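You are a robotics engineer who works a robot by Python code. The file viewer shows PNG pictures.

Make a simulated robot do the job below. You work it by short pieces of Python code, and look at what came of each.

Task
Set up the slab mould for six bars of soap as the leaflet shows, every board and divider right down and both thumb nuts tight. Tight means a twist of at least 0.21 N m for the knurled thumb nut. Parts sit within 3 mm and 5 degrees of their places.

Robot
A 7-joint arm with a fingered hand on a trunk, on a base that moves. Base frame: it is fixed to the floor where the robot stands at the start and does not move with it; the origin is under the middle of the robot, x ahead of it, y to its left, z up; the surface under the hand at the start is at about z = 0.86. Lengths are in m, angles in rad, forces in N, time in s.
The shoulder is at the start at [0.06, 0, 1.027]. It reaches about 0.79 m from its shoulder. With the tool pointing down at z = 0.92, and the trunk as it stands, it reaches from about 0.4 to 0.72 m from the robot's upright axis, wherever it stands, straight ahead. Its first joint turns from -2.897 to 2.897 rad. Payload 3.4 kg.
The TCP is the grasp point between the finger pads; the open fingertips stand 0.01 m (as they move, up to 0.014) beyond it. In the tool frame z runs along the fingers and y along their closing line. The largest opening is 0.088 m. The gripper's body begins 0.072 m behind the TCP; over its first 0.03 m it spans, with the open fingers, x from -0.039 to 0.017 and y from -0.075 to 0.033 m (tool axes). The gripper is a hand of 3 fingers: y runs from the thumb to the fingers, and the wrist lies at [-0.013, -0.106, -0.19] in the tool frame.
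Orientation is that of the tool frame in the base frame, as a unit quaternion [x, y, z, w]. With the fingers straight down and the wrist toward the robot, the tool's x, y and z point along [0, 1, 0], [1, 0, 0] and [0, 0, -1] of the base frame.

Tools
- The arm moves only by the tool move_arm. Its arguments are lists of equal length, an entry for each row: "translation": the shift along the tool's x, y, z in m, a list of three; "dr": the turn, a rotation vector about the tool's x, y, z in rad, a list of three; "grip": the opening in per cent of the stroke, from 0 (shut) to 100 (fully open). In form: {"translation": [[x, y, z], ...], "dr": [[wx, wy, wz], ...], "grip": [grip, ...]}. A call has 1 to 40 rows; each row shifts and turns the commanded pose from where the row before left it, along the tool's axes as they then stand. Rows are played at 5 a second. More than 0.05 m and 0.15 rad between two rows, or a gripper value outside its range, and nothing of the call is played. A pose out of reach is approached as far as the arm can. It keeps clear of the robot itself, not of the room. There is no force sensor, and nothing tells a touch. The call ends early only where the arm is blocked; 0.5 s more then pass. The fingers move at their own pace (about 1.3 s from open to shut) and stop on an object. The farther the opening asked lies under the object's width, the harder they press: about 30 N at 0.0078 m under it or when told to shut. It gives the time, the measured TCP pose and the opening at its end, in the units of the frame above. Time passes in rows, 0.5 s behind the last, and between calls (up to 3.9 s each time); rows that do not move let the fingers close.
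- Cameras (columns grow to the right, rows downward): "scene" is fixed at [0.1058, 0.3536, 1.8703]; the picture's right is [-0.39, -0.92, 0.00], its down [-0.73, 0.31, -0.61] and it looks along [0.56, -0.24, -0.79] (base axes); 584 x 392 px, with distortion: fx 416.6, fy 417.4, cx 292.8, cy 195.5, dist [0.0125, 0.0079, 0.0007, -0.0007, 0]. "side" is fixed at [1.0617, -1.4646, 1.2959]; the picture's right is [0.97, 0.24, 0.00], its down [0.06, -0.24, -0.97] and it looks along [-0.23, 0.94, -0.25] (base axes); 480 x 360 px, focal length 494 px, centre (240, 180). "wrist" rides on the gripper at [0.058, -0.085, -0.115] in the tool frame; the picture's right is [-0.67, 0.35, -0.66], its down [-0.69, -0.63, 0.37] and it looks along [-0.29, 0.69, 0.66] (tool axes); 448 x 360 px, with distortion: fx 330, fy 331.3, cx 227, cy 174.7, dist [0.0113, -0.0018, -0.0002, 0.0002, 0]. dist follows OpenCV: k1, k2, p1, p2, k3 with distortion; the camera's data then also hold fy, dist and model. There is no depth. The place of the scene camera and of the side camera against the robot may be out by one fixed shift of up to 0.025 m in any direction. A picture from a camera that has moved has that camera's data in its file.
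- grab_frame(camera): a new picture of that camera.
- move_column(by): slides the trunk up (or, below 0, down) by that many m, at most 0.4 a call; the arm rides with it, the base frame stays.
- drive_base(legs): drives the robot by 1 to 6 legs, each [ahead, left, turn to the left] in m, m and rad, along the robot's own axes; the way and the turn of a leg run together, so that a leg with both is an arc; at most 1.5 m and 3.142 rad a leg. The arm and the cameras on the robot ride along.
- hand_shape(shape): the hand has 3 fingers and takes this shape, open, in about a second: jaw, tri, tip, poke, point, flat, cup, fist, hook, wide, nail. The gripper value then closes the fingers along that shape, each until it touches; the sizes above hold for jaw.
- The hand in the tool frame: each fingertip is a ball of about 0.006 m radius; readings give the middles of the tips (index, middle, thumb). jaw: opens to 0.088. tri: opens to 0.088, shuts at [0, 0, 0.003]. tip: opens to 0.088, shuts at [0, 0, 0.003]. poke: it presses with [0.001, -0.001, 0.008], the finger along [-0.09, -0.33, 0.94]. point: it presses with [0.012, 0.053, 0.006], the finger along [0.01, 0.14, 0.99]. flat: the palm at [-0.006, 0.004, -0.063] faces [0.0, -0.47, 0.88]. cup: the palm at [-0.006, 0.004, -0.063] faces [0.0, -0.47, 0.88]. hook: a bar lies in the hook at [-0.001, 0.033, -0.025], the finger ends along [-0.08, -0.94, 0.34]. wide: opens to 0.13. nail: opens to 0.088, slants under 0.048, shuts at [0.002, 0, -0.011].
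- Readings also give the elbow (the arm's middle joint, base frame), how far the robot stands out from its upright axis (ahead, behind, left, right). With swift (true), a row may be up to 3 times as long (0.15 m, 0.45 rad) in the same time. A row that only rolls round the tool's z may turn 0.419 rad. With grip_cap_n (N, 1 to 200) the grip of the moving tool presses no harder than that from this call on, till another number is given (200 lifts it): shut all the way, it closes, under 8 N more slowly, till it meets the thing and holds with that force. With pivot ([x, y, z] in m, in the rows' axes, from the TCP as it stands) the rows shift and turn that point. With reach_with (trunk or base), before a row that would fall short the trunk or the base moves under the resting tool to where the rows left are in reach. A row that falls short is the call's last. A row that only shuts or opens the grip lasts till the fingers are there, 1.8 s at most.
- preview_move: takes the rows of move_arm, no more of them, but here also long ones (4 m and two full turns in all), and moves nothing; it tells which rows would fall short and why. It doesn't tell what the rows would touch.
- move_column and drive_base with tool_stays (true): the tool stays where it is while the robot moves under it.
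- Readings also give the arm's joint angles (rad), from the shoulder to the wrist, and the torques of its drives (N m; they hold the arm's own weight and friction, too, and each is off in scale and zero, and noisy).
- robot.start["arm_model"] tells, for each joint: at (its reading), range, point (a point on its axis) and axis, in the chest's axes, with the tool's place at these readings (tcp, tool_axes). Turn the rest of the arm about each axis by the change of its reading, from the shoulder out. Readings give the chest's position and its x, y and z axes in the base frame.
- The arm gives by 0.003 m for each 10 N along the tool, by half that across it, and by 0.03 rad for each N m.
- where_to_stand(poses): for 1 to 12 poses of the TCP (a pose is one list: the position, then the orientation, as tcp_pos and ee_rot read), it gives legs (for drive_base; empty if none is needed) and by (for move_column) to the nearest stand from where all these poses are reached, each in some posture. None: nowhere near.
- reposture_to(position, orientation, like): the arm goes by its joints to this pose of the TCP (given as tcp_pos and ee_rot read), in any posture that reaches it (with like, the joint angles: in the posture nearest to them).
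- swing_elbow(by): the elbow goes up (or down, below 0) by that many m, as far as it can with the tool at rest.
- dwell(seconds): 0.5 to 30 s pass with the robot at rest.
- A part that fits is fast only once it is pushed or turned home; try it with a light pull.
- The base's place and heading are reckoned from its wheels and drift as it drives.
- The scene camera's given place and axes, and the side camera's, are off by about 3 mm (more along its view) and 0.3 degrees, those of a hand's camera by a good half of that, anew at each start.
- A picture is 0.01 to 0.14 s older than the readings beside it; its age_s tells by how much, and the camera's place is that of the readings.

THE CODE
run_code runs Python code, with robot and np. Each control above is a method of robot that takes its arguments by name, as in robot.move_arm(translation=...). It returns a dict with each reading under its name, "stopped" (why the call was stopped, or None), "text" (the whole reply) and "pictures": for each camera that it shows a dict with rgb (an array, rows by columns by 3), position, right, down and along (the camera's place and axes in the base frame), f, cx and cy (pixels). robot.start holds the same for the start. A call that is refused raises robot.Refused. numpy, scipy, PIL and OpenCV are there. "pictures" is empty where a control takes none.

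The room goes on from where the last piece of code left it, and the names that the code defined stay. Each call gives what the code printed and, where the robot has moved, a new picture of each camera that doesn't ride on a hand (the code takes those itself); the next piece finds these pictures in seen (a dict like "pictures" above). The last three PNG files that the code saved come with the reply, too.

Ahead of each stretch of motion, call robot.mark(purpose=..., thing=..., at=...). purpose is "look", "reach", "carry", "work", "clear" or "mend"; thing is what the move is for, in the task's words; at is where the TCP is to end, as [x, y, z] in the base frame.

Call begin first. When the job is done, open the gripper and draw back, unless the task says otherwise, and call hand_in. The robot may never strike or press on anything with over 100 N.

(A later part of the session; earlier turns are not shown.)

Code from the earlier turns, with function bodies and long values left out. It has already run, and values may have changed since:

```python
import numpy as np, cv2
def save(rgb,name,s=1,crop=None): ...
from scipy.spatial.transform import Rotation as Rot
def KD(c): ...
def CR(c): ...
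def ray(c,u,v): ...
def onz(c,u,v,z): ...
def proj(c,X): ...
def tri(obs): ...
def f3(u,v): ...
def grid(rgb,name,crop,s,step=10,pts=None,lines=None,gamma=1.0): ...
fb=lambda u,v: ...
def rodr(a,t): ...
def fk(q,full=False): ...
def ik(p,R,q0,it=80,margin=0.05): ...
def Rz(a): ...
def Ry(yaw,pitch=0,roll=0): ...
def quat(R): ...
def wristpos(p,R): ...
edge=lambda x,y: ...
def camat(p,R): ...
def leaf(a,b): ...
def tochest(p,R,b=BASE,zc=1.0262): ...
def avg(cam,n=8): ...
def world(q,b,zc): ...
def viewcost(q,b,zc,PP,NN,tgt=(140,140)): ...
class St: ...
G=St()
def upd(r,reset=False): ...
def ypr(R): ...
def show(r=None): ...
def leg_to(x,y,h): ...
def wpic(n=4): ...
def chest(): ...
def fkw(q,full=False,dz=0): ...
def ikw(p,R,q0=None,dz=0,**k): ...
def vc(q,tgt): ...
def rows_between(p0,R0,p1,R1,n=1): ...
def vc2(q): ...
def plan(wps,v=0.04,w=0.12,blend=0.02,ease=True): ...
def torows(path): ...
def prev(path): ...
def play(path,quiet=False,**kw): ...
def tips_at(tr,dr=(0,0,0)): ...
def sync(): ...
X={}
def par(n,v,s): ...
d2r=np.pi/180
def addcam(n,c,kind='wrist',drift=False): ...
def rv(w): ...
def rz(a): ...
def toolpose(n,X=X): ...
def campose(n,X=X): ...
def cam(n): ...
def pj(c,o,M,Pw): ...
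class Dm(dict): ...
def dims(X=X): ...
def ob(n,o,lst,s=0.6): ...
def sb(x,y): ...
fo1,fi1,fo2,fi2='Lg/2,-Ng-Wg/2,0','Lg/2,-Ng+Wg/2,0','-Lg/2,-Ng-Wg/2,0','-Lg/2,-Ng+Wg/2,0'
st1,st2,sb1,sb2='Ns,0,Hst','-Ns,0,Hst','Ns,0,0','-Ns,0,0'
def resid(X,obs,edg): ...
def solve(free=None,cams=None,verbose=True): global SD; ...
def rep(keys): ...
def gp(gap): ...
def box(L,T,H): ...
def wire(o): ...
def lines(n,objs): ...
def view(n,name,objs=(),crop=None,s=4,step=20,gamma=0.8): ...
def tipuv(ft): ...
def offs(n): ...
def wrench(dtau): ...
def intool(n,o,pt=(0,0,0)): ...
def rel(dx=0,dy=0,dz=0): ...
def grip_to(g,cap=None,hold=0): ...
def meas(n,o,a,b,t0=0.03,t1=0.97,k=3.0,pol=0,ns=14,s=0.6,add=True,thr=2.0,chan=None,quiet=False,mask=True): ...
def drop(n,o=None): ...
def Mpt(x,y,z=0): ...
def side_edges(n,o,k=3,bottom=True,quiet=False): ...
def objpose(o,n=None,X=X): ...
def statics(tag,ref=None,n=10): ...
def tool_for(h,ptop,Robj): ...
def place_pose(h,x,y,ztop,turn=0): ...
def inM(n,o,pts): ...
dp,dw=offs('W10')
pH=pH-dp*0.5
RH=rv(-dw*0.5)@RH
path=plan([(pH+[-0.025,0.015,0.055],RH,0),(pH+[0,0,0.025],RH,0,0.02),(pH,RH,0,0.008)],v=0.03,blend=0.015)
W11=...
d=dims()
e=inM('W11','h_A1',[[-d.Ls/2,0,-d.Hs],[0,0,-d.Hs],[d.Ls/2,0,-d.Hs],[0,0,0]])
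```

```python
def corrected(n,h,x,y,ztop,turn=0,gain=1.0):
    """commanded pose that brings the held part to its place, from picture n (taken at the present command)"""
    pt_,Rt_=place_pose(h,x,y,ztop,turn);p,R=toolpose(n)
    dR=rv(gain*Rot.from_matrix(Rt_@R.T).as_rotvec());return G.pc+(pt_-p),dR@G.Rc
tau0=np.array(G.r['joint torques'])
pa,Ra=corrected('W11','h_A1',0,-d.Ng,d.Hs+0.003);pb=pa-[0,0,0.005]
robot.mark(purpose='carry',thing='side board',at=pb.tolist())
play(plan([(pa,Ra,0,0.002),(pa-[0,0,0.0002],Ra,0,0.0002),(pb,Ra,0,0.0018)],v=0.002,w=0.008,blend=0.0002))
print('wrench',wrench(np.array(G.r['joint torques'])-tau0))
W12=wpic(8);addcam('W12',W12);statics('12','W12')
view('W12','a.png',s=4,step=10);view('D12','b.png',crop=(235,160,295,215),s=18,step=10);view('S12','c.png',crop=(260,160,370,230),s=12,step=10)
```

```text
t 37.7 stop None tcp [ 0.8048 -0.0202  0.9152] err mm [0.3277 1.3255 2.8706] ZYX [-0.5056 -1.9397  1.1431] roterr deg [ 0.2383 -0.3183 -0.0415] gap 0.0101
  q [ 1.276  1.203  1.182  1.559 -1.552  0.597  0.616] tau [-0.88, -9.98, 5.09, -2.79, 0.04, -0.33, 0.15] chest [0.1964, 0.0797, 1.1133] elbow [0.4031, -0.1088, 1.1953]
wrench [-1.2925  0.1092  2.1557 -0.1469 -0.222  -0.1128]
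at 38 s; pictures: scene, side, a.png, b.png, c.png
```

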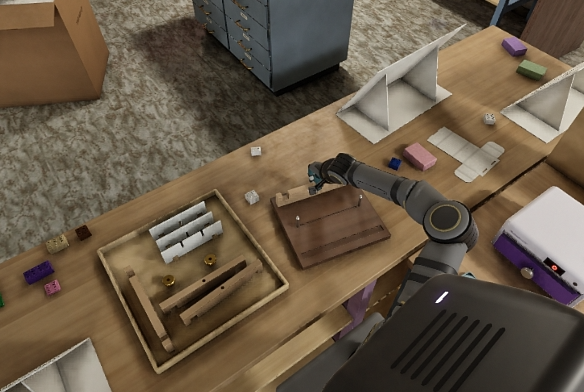

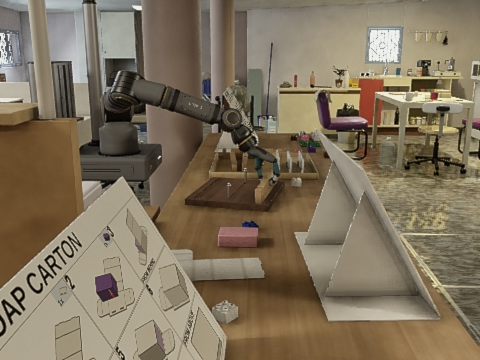

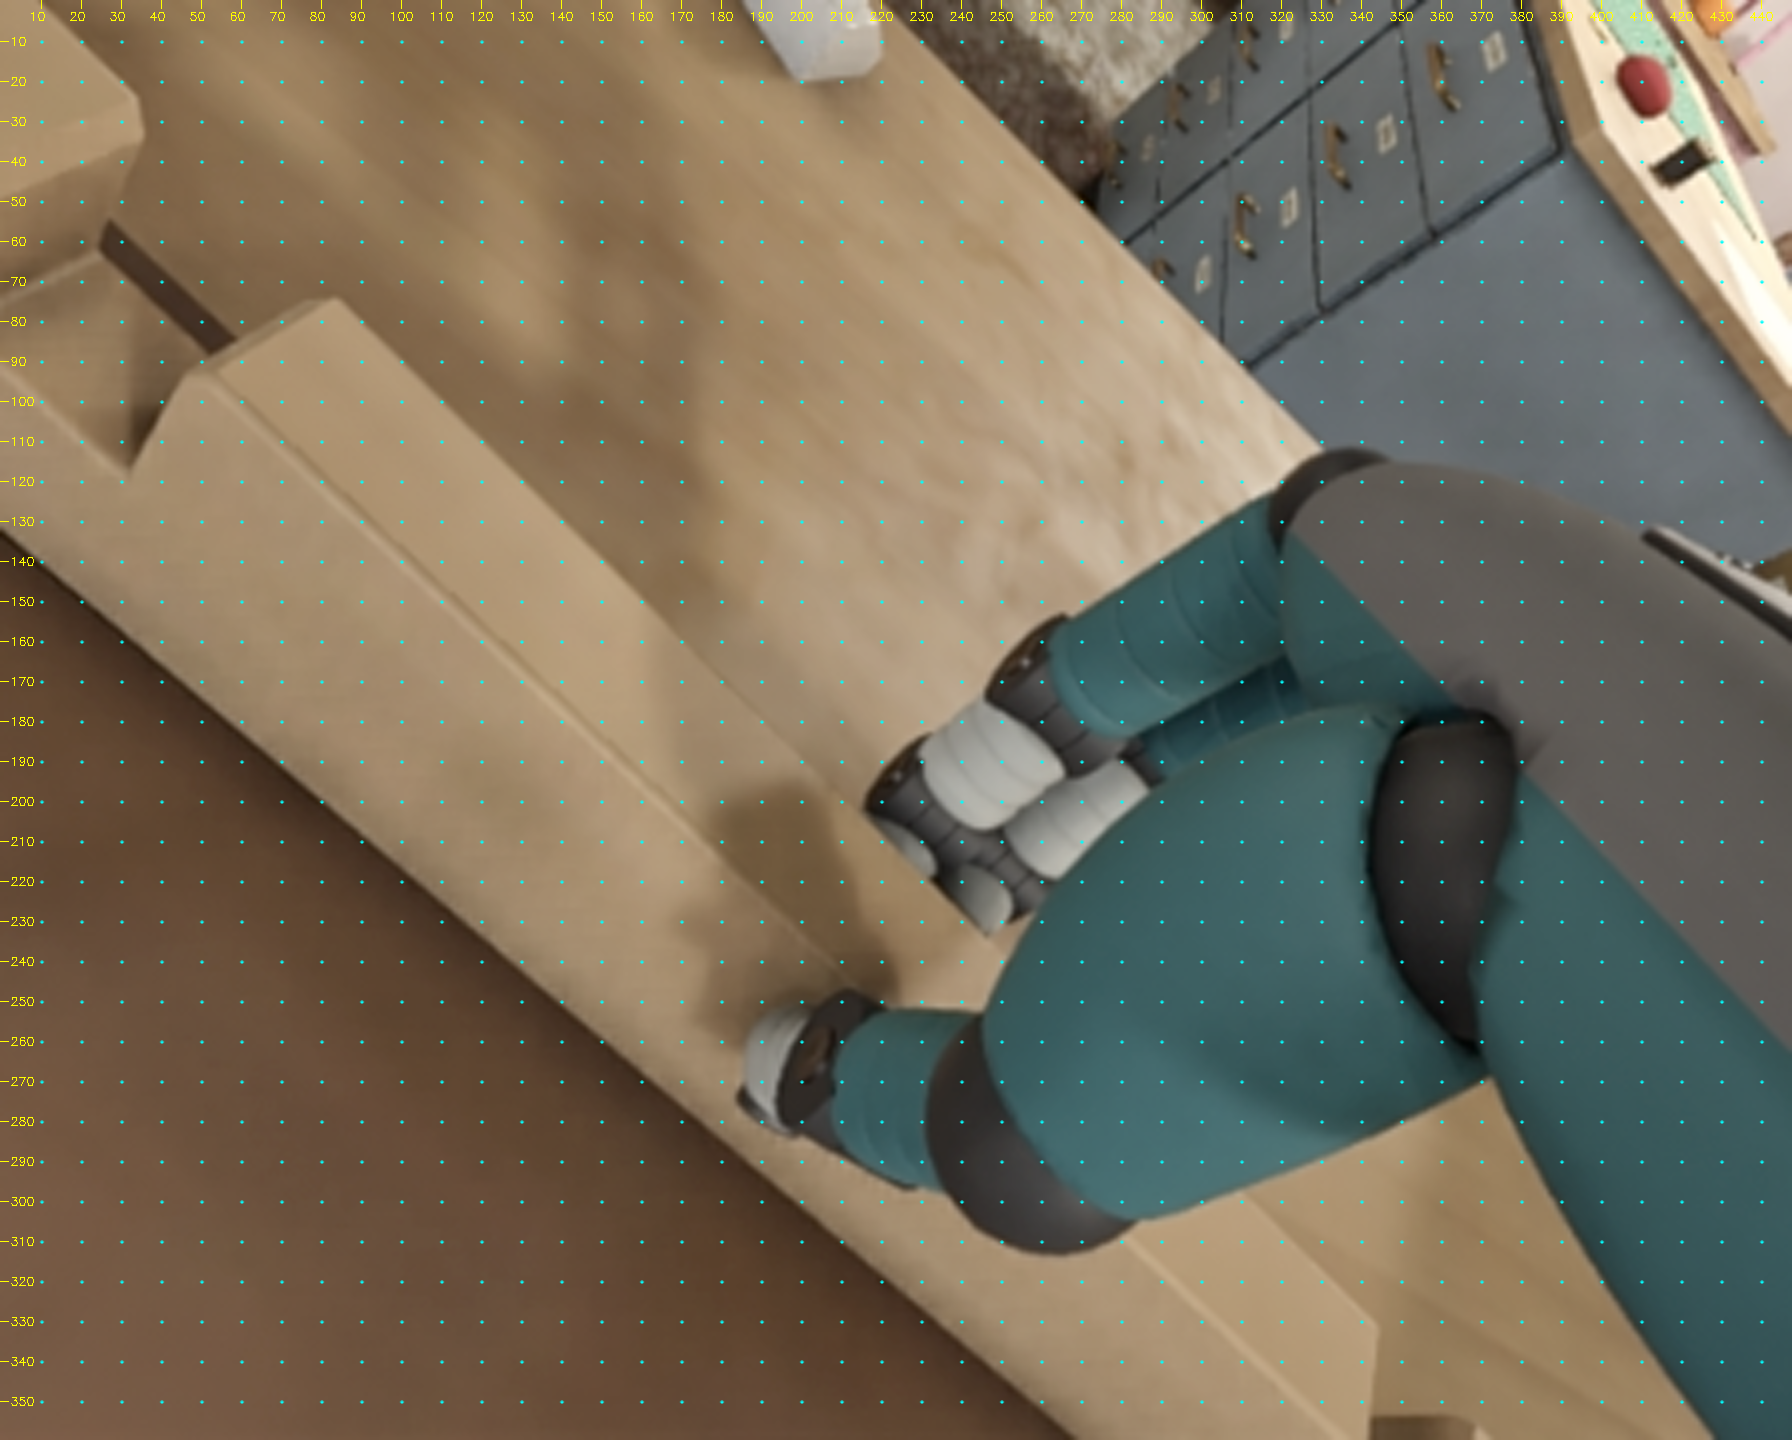

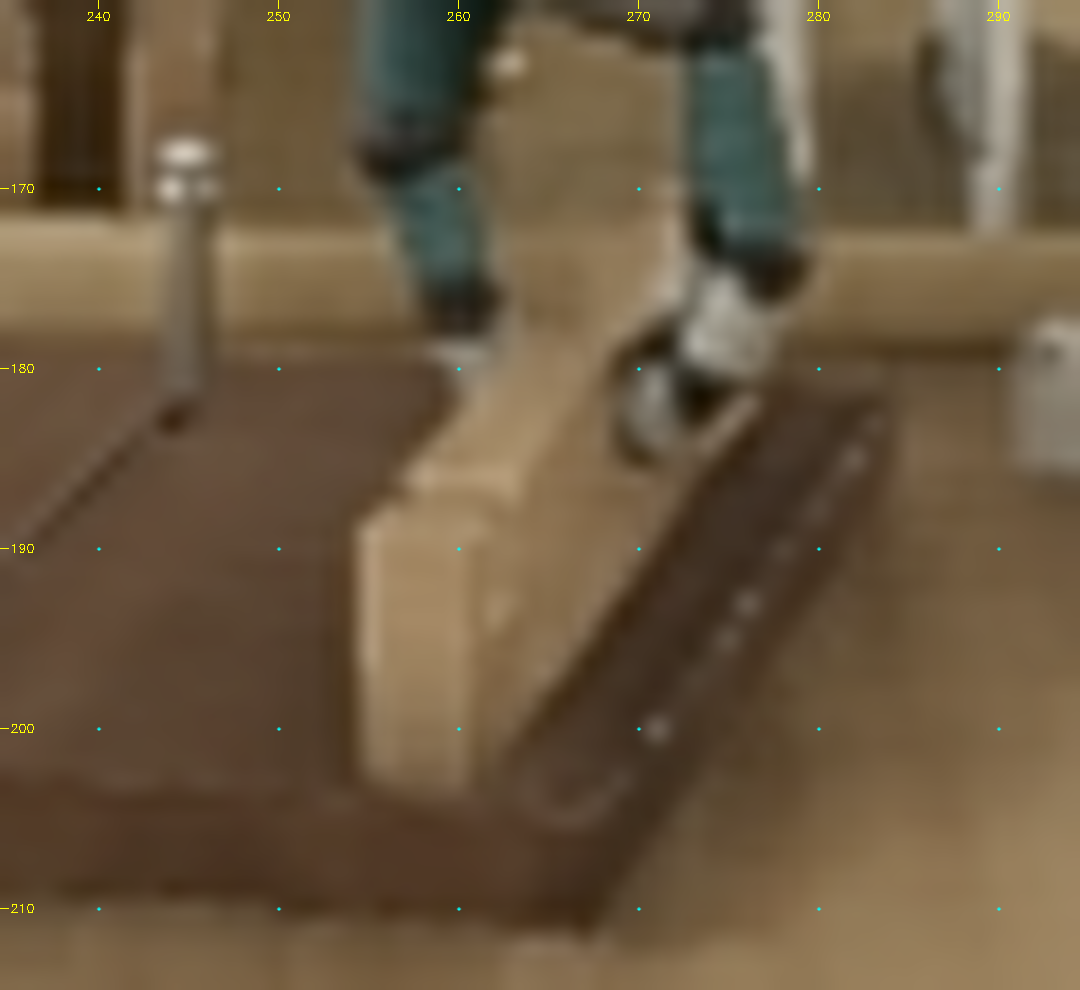

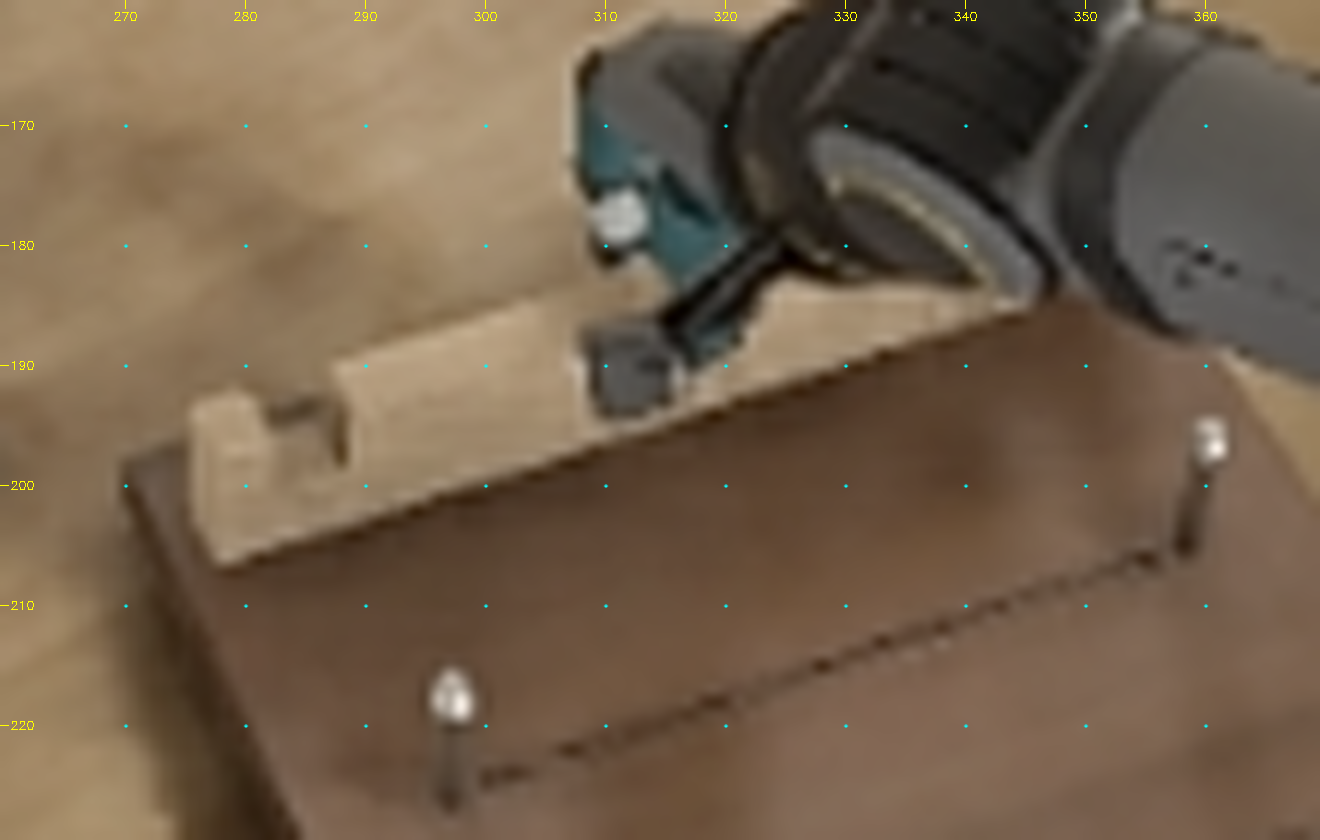

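```python
def side_static(tag,o,sides=True):
    D,S='D'+tag,'S'+tag;drop(D,o);drop(S,o)
    meas(D,o,'-Ls/2,Ts/2,-Hs','-Ls/2,Ts/2,0',0.25,0.85,k=1.5,ns=4,s=0.4)
    meas(D,o,'-Ls/2,Ts/2,0','Ls/2,Ts/2,0',0.15,0.35,k=1.5,ns=3,s=0.4)
    meas(S,o,'-Ls/2,-Ts/2,0','Ls/2,-Ts/2,0',0.62,0.82,k=1.5,ns=5,s=0.4);meas(S,o,'Ls/2,-Ts/2,0','Ls/2,-Ts/2,-Hs',0.15,0.8,k=1.5,ns=4,s=0.4)
par('h_A2',X['h_A1'],[0.001,0.001,0.001,0.02,0.02,0.02])
side_edges('W12','h_A2',k=4,quiet=True,bottom=False);solve(['h_A2'],['W12']);side_edges('W12','h_A2',k=2,bottom=False)
meas('W12','h_A2','-Ls/2,Ts/2,-Hs','Ls/2,Ts/2,-Hs',0.05,0.95,ns=16,k=5,add=False);meas('W12','M',fi2,fi1,0.25,0.85,k=5,ns=10,add=False)
meas('W12','M','-Bx/2,-By/2,0','Bx/2,-By/2,0',0.825,0.875,k=3,ns=3,pol=1,s=0.4)
side_static('12','h_A2')
solve(['h_A2','p_W12'],['W12','S12','D12']);rep(['h_A1','h_A2','p_W12'])
d=dims();e=inM('W12','h_A2',[[-d.Ls/2,0,-d.Hs],[0,0,-d.Hs],[d.Ls/2,0,-d.Hs],[0,0,0]]);print(e-[0,-d.Ng*1000,0]);print(offs('W12'))
meas('W12','h_A2','-Ls/2,Ts/2,-Hs','Ls/2,Ts/2,-Hs',0.05,0.95,ns=16,k=5,add=False);meas('W12','M',fi2,fi1,0.25,0.85,k=5,ns=10,add=False)
print(W12['position']-W11['position'],fkw(W12['q'])[0]-fkw(W11['q'])[0])
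view('D12','b.png',['h_A2','M'],crop=(235,160,295,215),s=18,step=10)
```

```text
rms 1.15 n 53 it 4
W12 h_A2 -Ls/2,-Ts/2,0 | Ls/2,-Ts/2,0 [-0.1, -0.0, -0.1, -0.6, -0.8, -1.0, -0.3, -0.1, -0.3, -0.2, -0.1, 0.0, -0.1]
W12 h_A2 -Ls/2,-Ts/2,0 | Ls/2,-Ts/2,0 [0.7, 0.6, 0.4]
W12 h_A2 -Ls/2,Ts/2,0 | Ls/2,Ts/2,0 [0.8, 0.8, 0.8, 0.8, 0.8, -0.1, -0.3, -0.6, -0.1, -0.1, -0.1, -0.1, -0.1, -0.1, 0.0, 0.0, 0.2]
W12 h_A2 Ns-Wi/2,Ts/2,-Dn | Ns-Wi/2,Ts/2,-Cn [0.1, -0.1, -0.1, -0.2, -0.0]
W12 h_A2 Ns+Wi/2,-Ts/2,-Dn | Ns+Wi/2,-Ts/2,-Cn [-0.3, -0.2, -0.3]
W12 h_A2 Ns-Wi/2,Ts/2,-Cn | Ns-Wi/2,-Ts/2,-Cn [-0.4, -0.4, -0.5, -0.6]
W12 h_A2 Ns-Wi/2,Ts/2,-Dn | Ns+Wi/2,Ts/2,-Dn [0.5, 0.6, 0.8]
W12 h_A2 -Ns+Wi/2+Cn,Ts/2,0 | -Ns+Wi/2+Cn,-Ts/2,0 [-0.1, -0.0, -0.1, 0.2, 0.1]
W12 h_A2 -Ls/2,Ts/2,-Hs | Ls/2,Ts/2,-Hs [1.9, 1.7, 1.0, 0.8, 0.9, 0.9, 0.9, 0.9]
W12 M -Lg/2,-Ng+Wg/2,0 | Lg/2,-Ng+Wg/2,0 [1.2, 1.4, 1.4, 1.5, 1.8, 2.1, 2.4, 2.8]
W12 M -Bx/2,-By/2,0 | Bx/2,-By/2,0 []
D12 h_A2 -Ls/2,Ts/2,-Hs | -Ls/2,Ts/2,0 [-0.3, -0.4, -0.5, -0.5]
D12 h_A2 -Ls/2,Ts/2,0 | Ls/2,Ts/2,0 [-0.3, -0.3, -0.6]
S12 h_A2 -Ls/2,-Ts/2,0 | Ls/2,-Ts/2,0 [-0.2, -0.2, -0.3, -0.2, -0.2]
S12 h_A2 Ls/2,-Ts/2,0 | Ls/2,-Ts/2,-Hs [-0.2, -0.1, 0.1, 0.1]
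rms 0.55 n 69 it 2
h_A1 [-0.17, -0.42, -9.58, 1.78, -0.8, 0.46] ± [-0.0, -0.0, -0.0, 0.0, -0.0, 0.0]
h_A2 [-0.23, -0.42, -9.64, 2.03, -0.58, 1.0] ± [0.14, 0.15, 0.15, 0.4, 0.15, 0.13]
p_W12 [-0.87, 0.01, 0.2, -0.0, -0.0, -0.01] ± [0.39, 0.52, 0.54, 0.08, 0.08, 0.08]
[[-119.5517    1.551    -1.1825]
 [   2.637     1.0411   -0.0893]
 [ 124.8257    0.5311    1.0038]
 [   2.2519    0.9428   42.9023]]
(array([-0.    ,  0.0017,  0.0026]), array([ 0.003 , -0.005 ,  0.0007]))
W12 h_A2 -Ls/2,Ts/2,-Hs | Ls/2,Ts/2,-Hs [1.8, 1.6, 0.9, 0.7, 0.7, 0.6, 0.6, 0.6]
W12 M -Lg/2,-Ng+Wg/2,0 | Lg/2,-Ng+Wg/2,0 [-0.0, -0.0, -0.1, -0.0, 0.3, 0.6, 0.8, 1.1]
[-0.0008  0.0054 -0.0085] [-0.001   0.0027 -0.0071]
at 38 s; pictures: b.png
```

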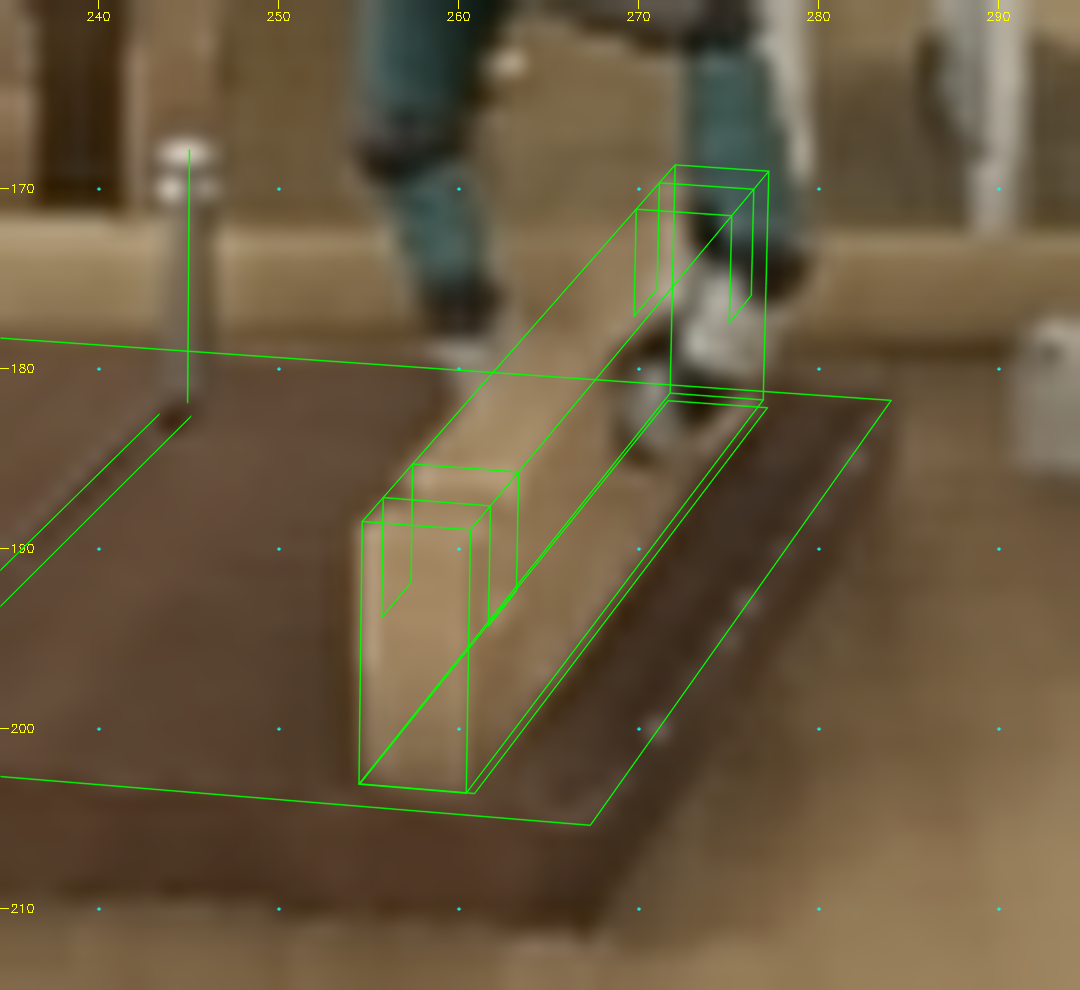

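```python
def mrel(dx=0,dy=0,dz=0): return G.pc+objpose('M')[1]@np.array([dx,dy,dz])/1000
a=mrel(-2.0,-0.5,0.3);b=mrel(-2.0,-0.5,-2.0)
robot.mark(purpose='work',thing='side board',at=b.tolist())
play(plan([(a,G.Rc,0,0.001),(b,G.Rc,0,0.001)],v=0.001,blend=0.0001))
print('wrench',wrench(np.array(G.r['joint torques'])-tau0))
W13=wpic(8);addcam('W13',W13);statics('13','W13')
par('h_A3',X['h_A2'],[0.001,0.001,0.001,0.02,0.02,0.02])
side_edges('W13','h_A3',k=4,quiet=True,bottom=False);solve(['h_A3'],['W13']);side_edges('W13','h_A3',k=2,bottom=False,quiet=True)
meas('W13','M','-Bx/2,-By/2,0','Bx/2,-By/2,0',0.825,0.875,k=4,ns=3,pol=1,s=0.4)
side_static('13','h_A3')
solve(['h_A3','p_W13'],['W13','S13','D13']);rep(['h_A3','p_W13'])
d=dims();e=inM('W13','h_A3',[[-d.Ls/2,0,-d.Hs],[0,0,-d.Hs],[d.Ls/2,0,-d.Hs],[0,0,0]]);print(e-[0,-d.Ng*1000,0]);print(offs('W13'))
meas('W13','h_A3','-Ls/2,Ts/2,-Hs','Ls/2,Ts/2,-Hs',0.05,0.95,ns=16,k=6,add=False)
view('W13','a.png',s=3,step=20);view('D13','b.png',crop=(235,160,295,215),s=12,step=10)
```

```text
t 38.9 stop None tcp [ 0.8055 -0.0218  0.9118] err mm [0.568  1.7352 1.4706] ZYX [-0.5056 -1.9397  1.1431] roterr deg [ 0.2383 -0.3183 -0.0415] gap 0.0101
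  q [ 1.274  1.21   1.178  1.548 -1.546  0.593  0.602] tau [0.16, -10.3, 4.03, -3.09, -0.17, -0.16, 0.07] chest [0.1963, 0.08, 1.1133] elbow [0.4056, -0.1088, 1.1925]
wrench [1.1954 1.1326 3.0738 0.1804 0.399  0.1452]
rms 1.04 n 53 it 4
W13 M -Bx/2,-By/2,0 | Bx/2,-By/2,0 [2.2]
D13 h_A3 -Ls/2,Ts/2,-Hs | -Ls/2,Ts/2,0 [-0.1, -0.2, -0.3, -0.3]
D13 h_A3 -Ls/2,Ts/2,0 | Ls/2,Ts/2,0 [-0.0, -0.1]
S13 h_A3 -Ls/2,-Ts/2,0 | Ls/2,-Ts/2,0 [0.2, 0.1, 0.0, 0.1, 0.1]
S13 h_A3 Ls/2,-Ts/2,0 | Ls/2,-Ts/2,-Hs [-0.5, -0.5, -0.4, -0.4]
rms 0.59 n 69 it 3
h_A3 [0.01, -0.39, -9.84, 2.51, -1.43, 1.01] ± [0.15, 0.14, 0.15, 0.4, 0.15, 0.13]
p_W13 [-0.67, -0.77, -0.46, -0.02, 0.02, 0.03] ± [0.35, 0.52, 0.47, 0.08, 0.08, 0.08]
[[-122.8016    1.5351   -2.3486]
 [  -0.612     0.8685   -3.2349]
 [ 121.5776    0.2018   -4.1212]
 [  -0.3028    0.3799   39.7547]]
(array([-0.    ,  0.0009,  0.0012]), array([ 0.0018, -0.0042, -0.0003]))
W13 h_A3 -Ls/2,Ts/2,-Hs | Ls/2,Ts/2,-Hs [2.2, 3.4, 2.4, 2.9, 3.3, 2.2, 2.3, 3.6]
at 39 s; pictures: scene, side, a.png, b.png
```

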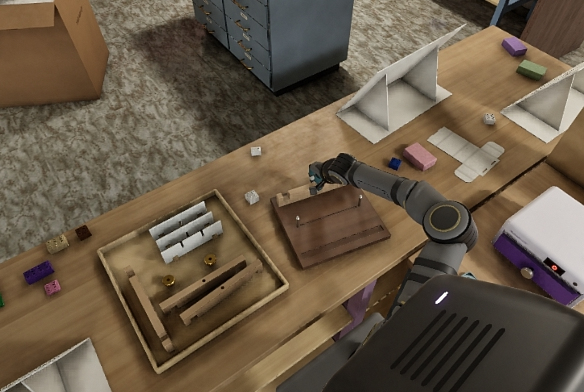

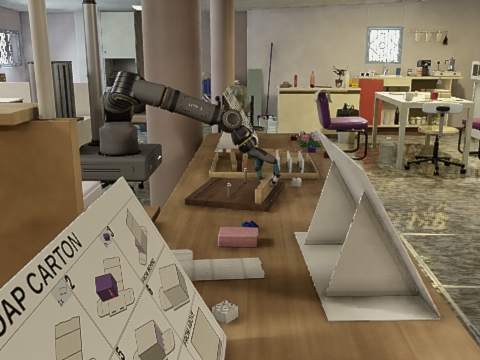

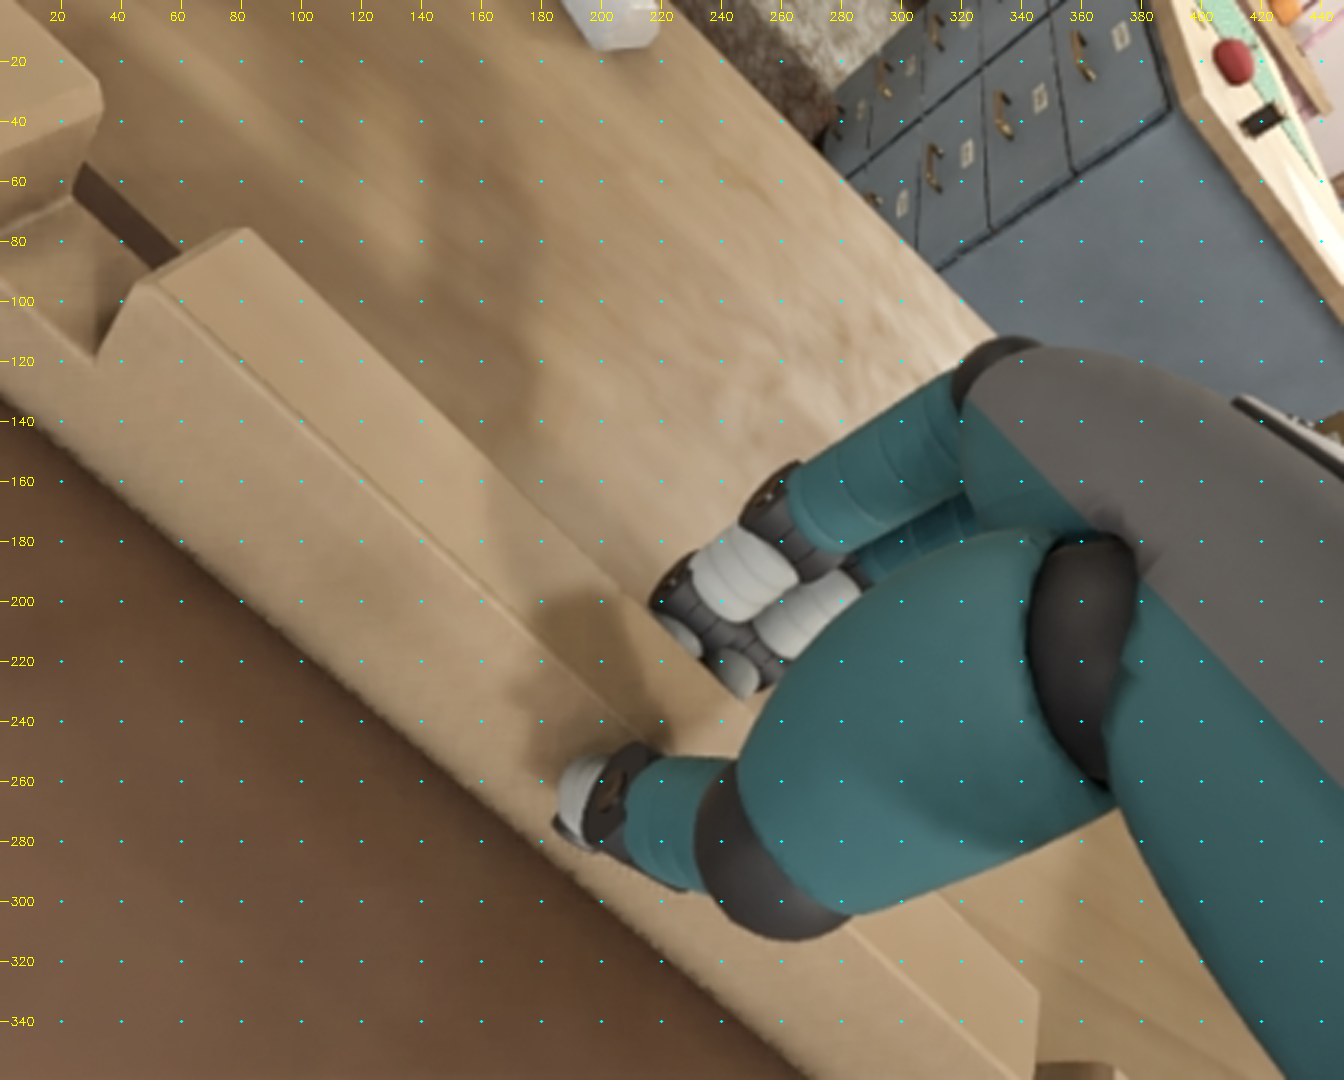

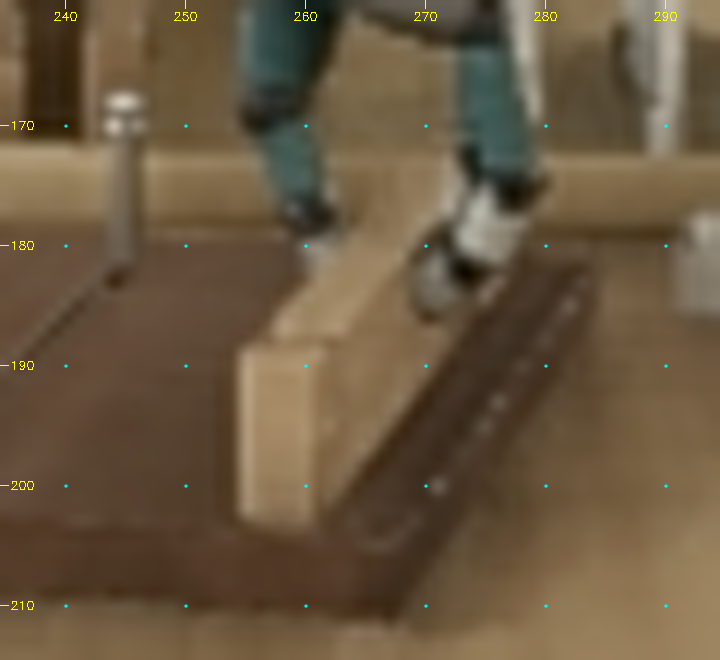

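```python
a=mrel(0,0,-2.5)
robot.mark(purpose='work',thing='side board',at=a.tolist())
play(plan([(a,G.Rc,0,0.0015)],v=0.0015));print('wrench',wrench(np.array(G.r['joint torques'])-tau0))
pseat=toolpose('W13')[0]
robot.mark(purpose='clear',thing='side board',at=(G.pc+[0,0,0.04]).tolist())
b=G.pc+[0,0,0.003]
p4=np.array([0.735,0.06,0.985])
path=[(b,G.Rc.copy(),gp(0.02)),(b,G.Rc.copy(),gp(0.036))]
sv=(G.pc.copy(),G.grip);G.pc,G.grip=b,gp(0.036)
path+=plan([(b+[0,0,0.035],G.Rc,None,0.015),(p4,Ry(12))],v=0.03,blend=0.015);G.pc,G.grip=sv
play(path);W14=wpic(8);addcam('W14',W14);statics('14')
par('A4',list(Mpt(0,-d.Ng,0.0395))+[X['M'][3],0,0],[0.003]*3+[0.02,0.05,0.03])
view('W14','a.png',['A4','M']);view('D14','b.png',['A4'],crop=(235,160,295,215),s=14,step=10);view('S14','c.png',['A4'],crop=(260,160,370,230),s=12,step=10)
```

```text
t 39.6 stop None tcp [ 0.8055 -0.0217  0.9115] err mm [0.568  1.8352 3.6706] ZYX [-0.505  -2.0211  1.0624] roterr deg [ 0.1569 -0.3989 -0.0433] gap 0.0101
  q [ 1.274  1.21   1.176  1.548 -1.548  0.592  0.606] tau [0.07, -8.47, 2.93, -2.41, 0.0, 0.14, 0.05] chest [0.1961, 0.08, 1.1134] elbow [0.4037, -0.1096, 1.1951]
wrench [-0.0173  1.8155  6.6848 -0.3217  0.0889 -0.2477]
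t 43.2 stop None tcp [0.7357 0.0596 0.9852] err mm [ 0.7 -0.4  0.2] ZYX [12.0179  0.0339 -0.3224] roterr deg [-0.3224 -0.0339  0.018 ] gap 0.0348
  q [ 1.45   1.031  1.438  1.901 -1.415  0.707  0.539] tau [0.27, -7.1, 5.23, -3.23, 0.07, -0.32, 0.07] chest [0.1973, 0.0792, 1.114] elbow [0.36, -0.1083, 1.2455]
at 43 s; pictures: scene, side, a.png, b.png, c.png
```

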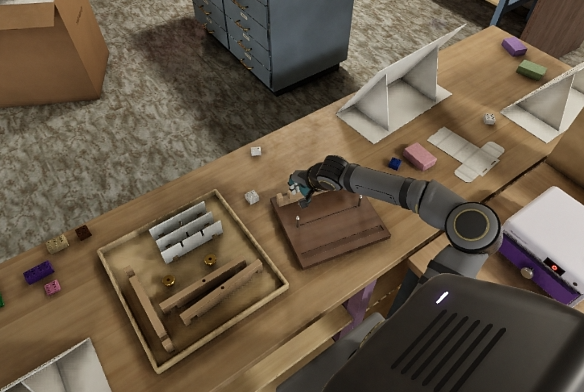

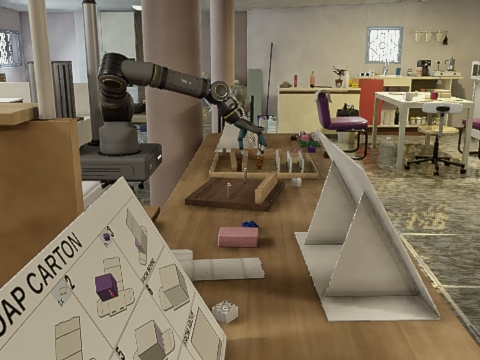

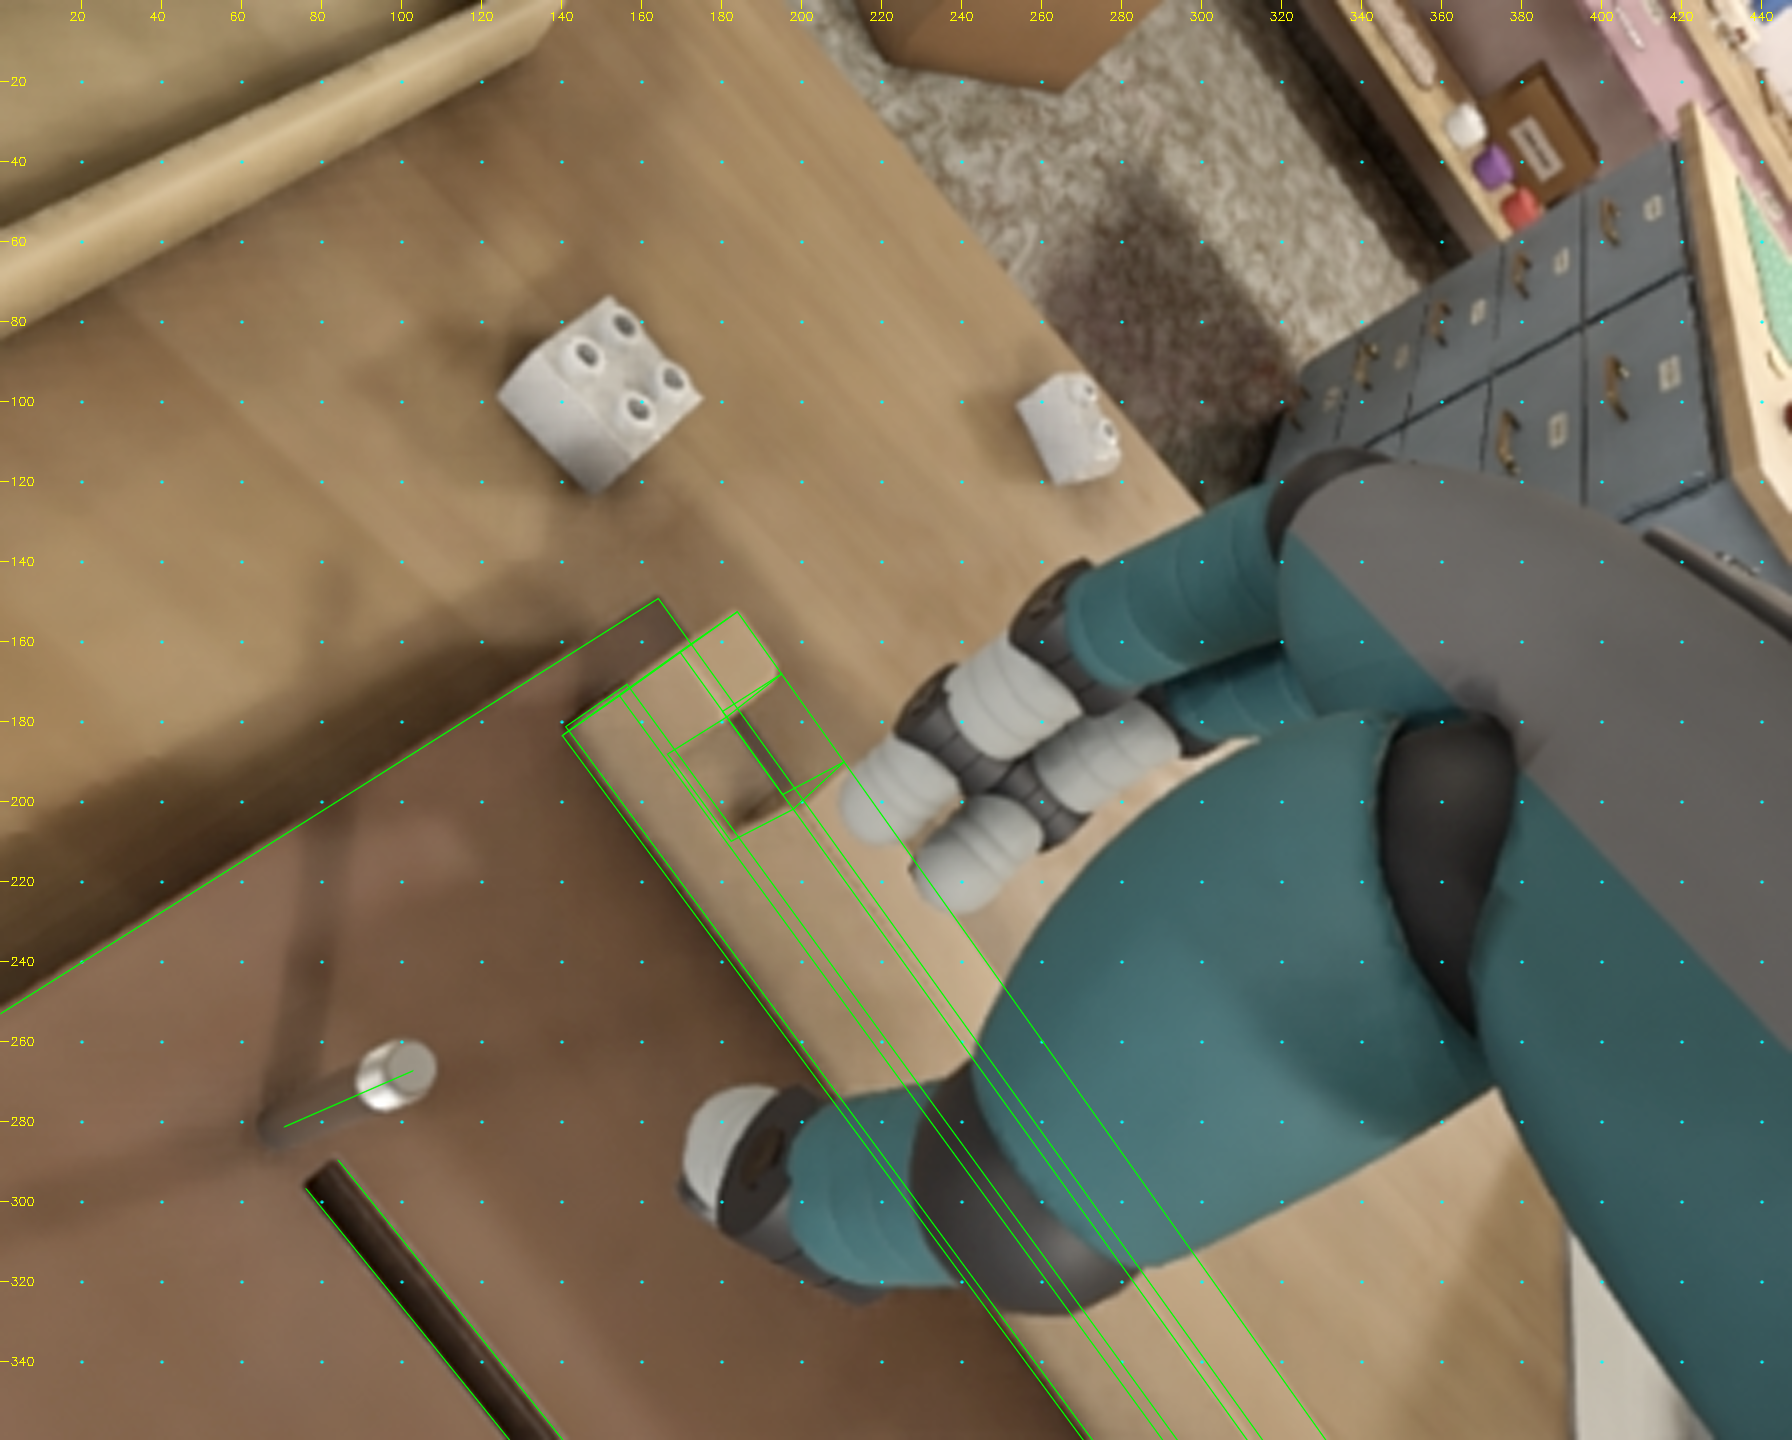

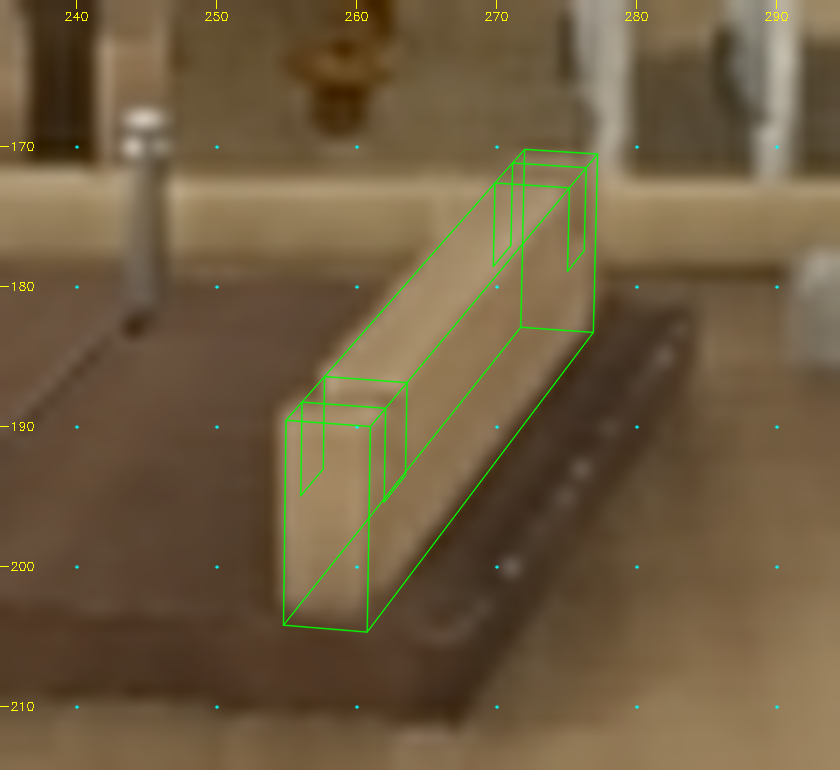

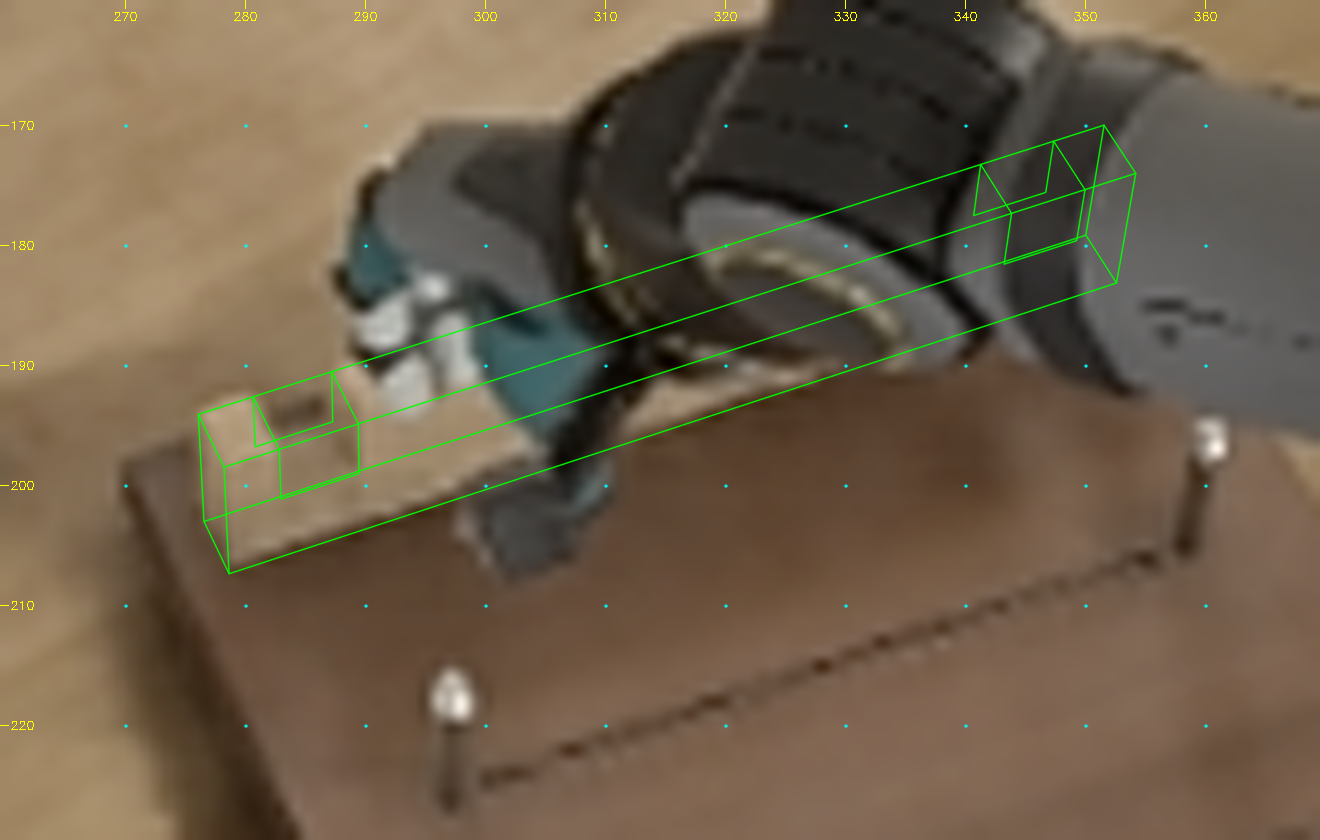

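```python
ob('W14','M',[(st1,(102.5,266.8))],0.3);ob('W14','M',[(sb1,(69.8,281.7)),('Lsl/2,Wsl/2,0',(75.3,295.6)),('Bx/2,-By/2,0',(164.3,149))],0.6)
meas('W14','M','-Lsl/2,Wsl/2,0','Lsl/2,Wsl/2,0',0.72,0.98,k=2.5,ns=6);meas('W14','M','Bx/2,-By/2,0','Bx/2,By/2,0',0.25,0.6,k=2.5,ns=8)
pB=X['B'][:3].copy();yB=X['B'][3]/d2r+90
ph=pB+[0,0,0.022]
path=plan([(np.array([0.67,0.36,0.99]),Ry(72)),(ph+[0,-0.01,0.03],Ry(yB-3)),(ph,Ry(yB),None,0.015)],v=0.04,w=0.14,blend=0.02)
if prev(path):
    robot.mark(purpose='reach',thing='side board',at=ph.tolist())
    play(path);W15=wpic(8);addcam('W15',W15);view('W15','a.png',['B','E1','N1'])
```

```text
W14 M -Lsl/2,Wsl/2,0 | Lsl/2,Wsl/2,0 [-0.3, -0.3, -0.3, -0.3, -0.3]
W14 M Bx/2,-By/2,0 | Bx/2,By/2,0 [1.0, 1.0, 1.2, 1.1, 1.1, 1.2, 1.2]
15 rows: every row is in reach
fingertips at the last pose, as now bent (base frame): [[0.629, 0.535, 0.928], [0.642, 0.538, 0.928], [0.644, 0.488, 0.93]]
t 47.1 stop None tcp [0.6368 0.5127 0.9319] err mm [-1.8925  0.4299 -0.2451] ZYX [101.9343   0.2159   0.1377] roterr deg [-0.2399  0.0896 -0.2432] gap 0.0348
  q [ 0.148  1.524  1.527  1.072 -1.082  1.054 -0.756] tau [0.2, -12.03, 5.22, -1.09, 0.48, -0.24, 0.07] chest [0.1953, 0.081, 1.115] elbow [0.5099, 0.1443, 1.1245]
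at 47 s; pictures: scene, side, a.png
```

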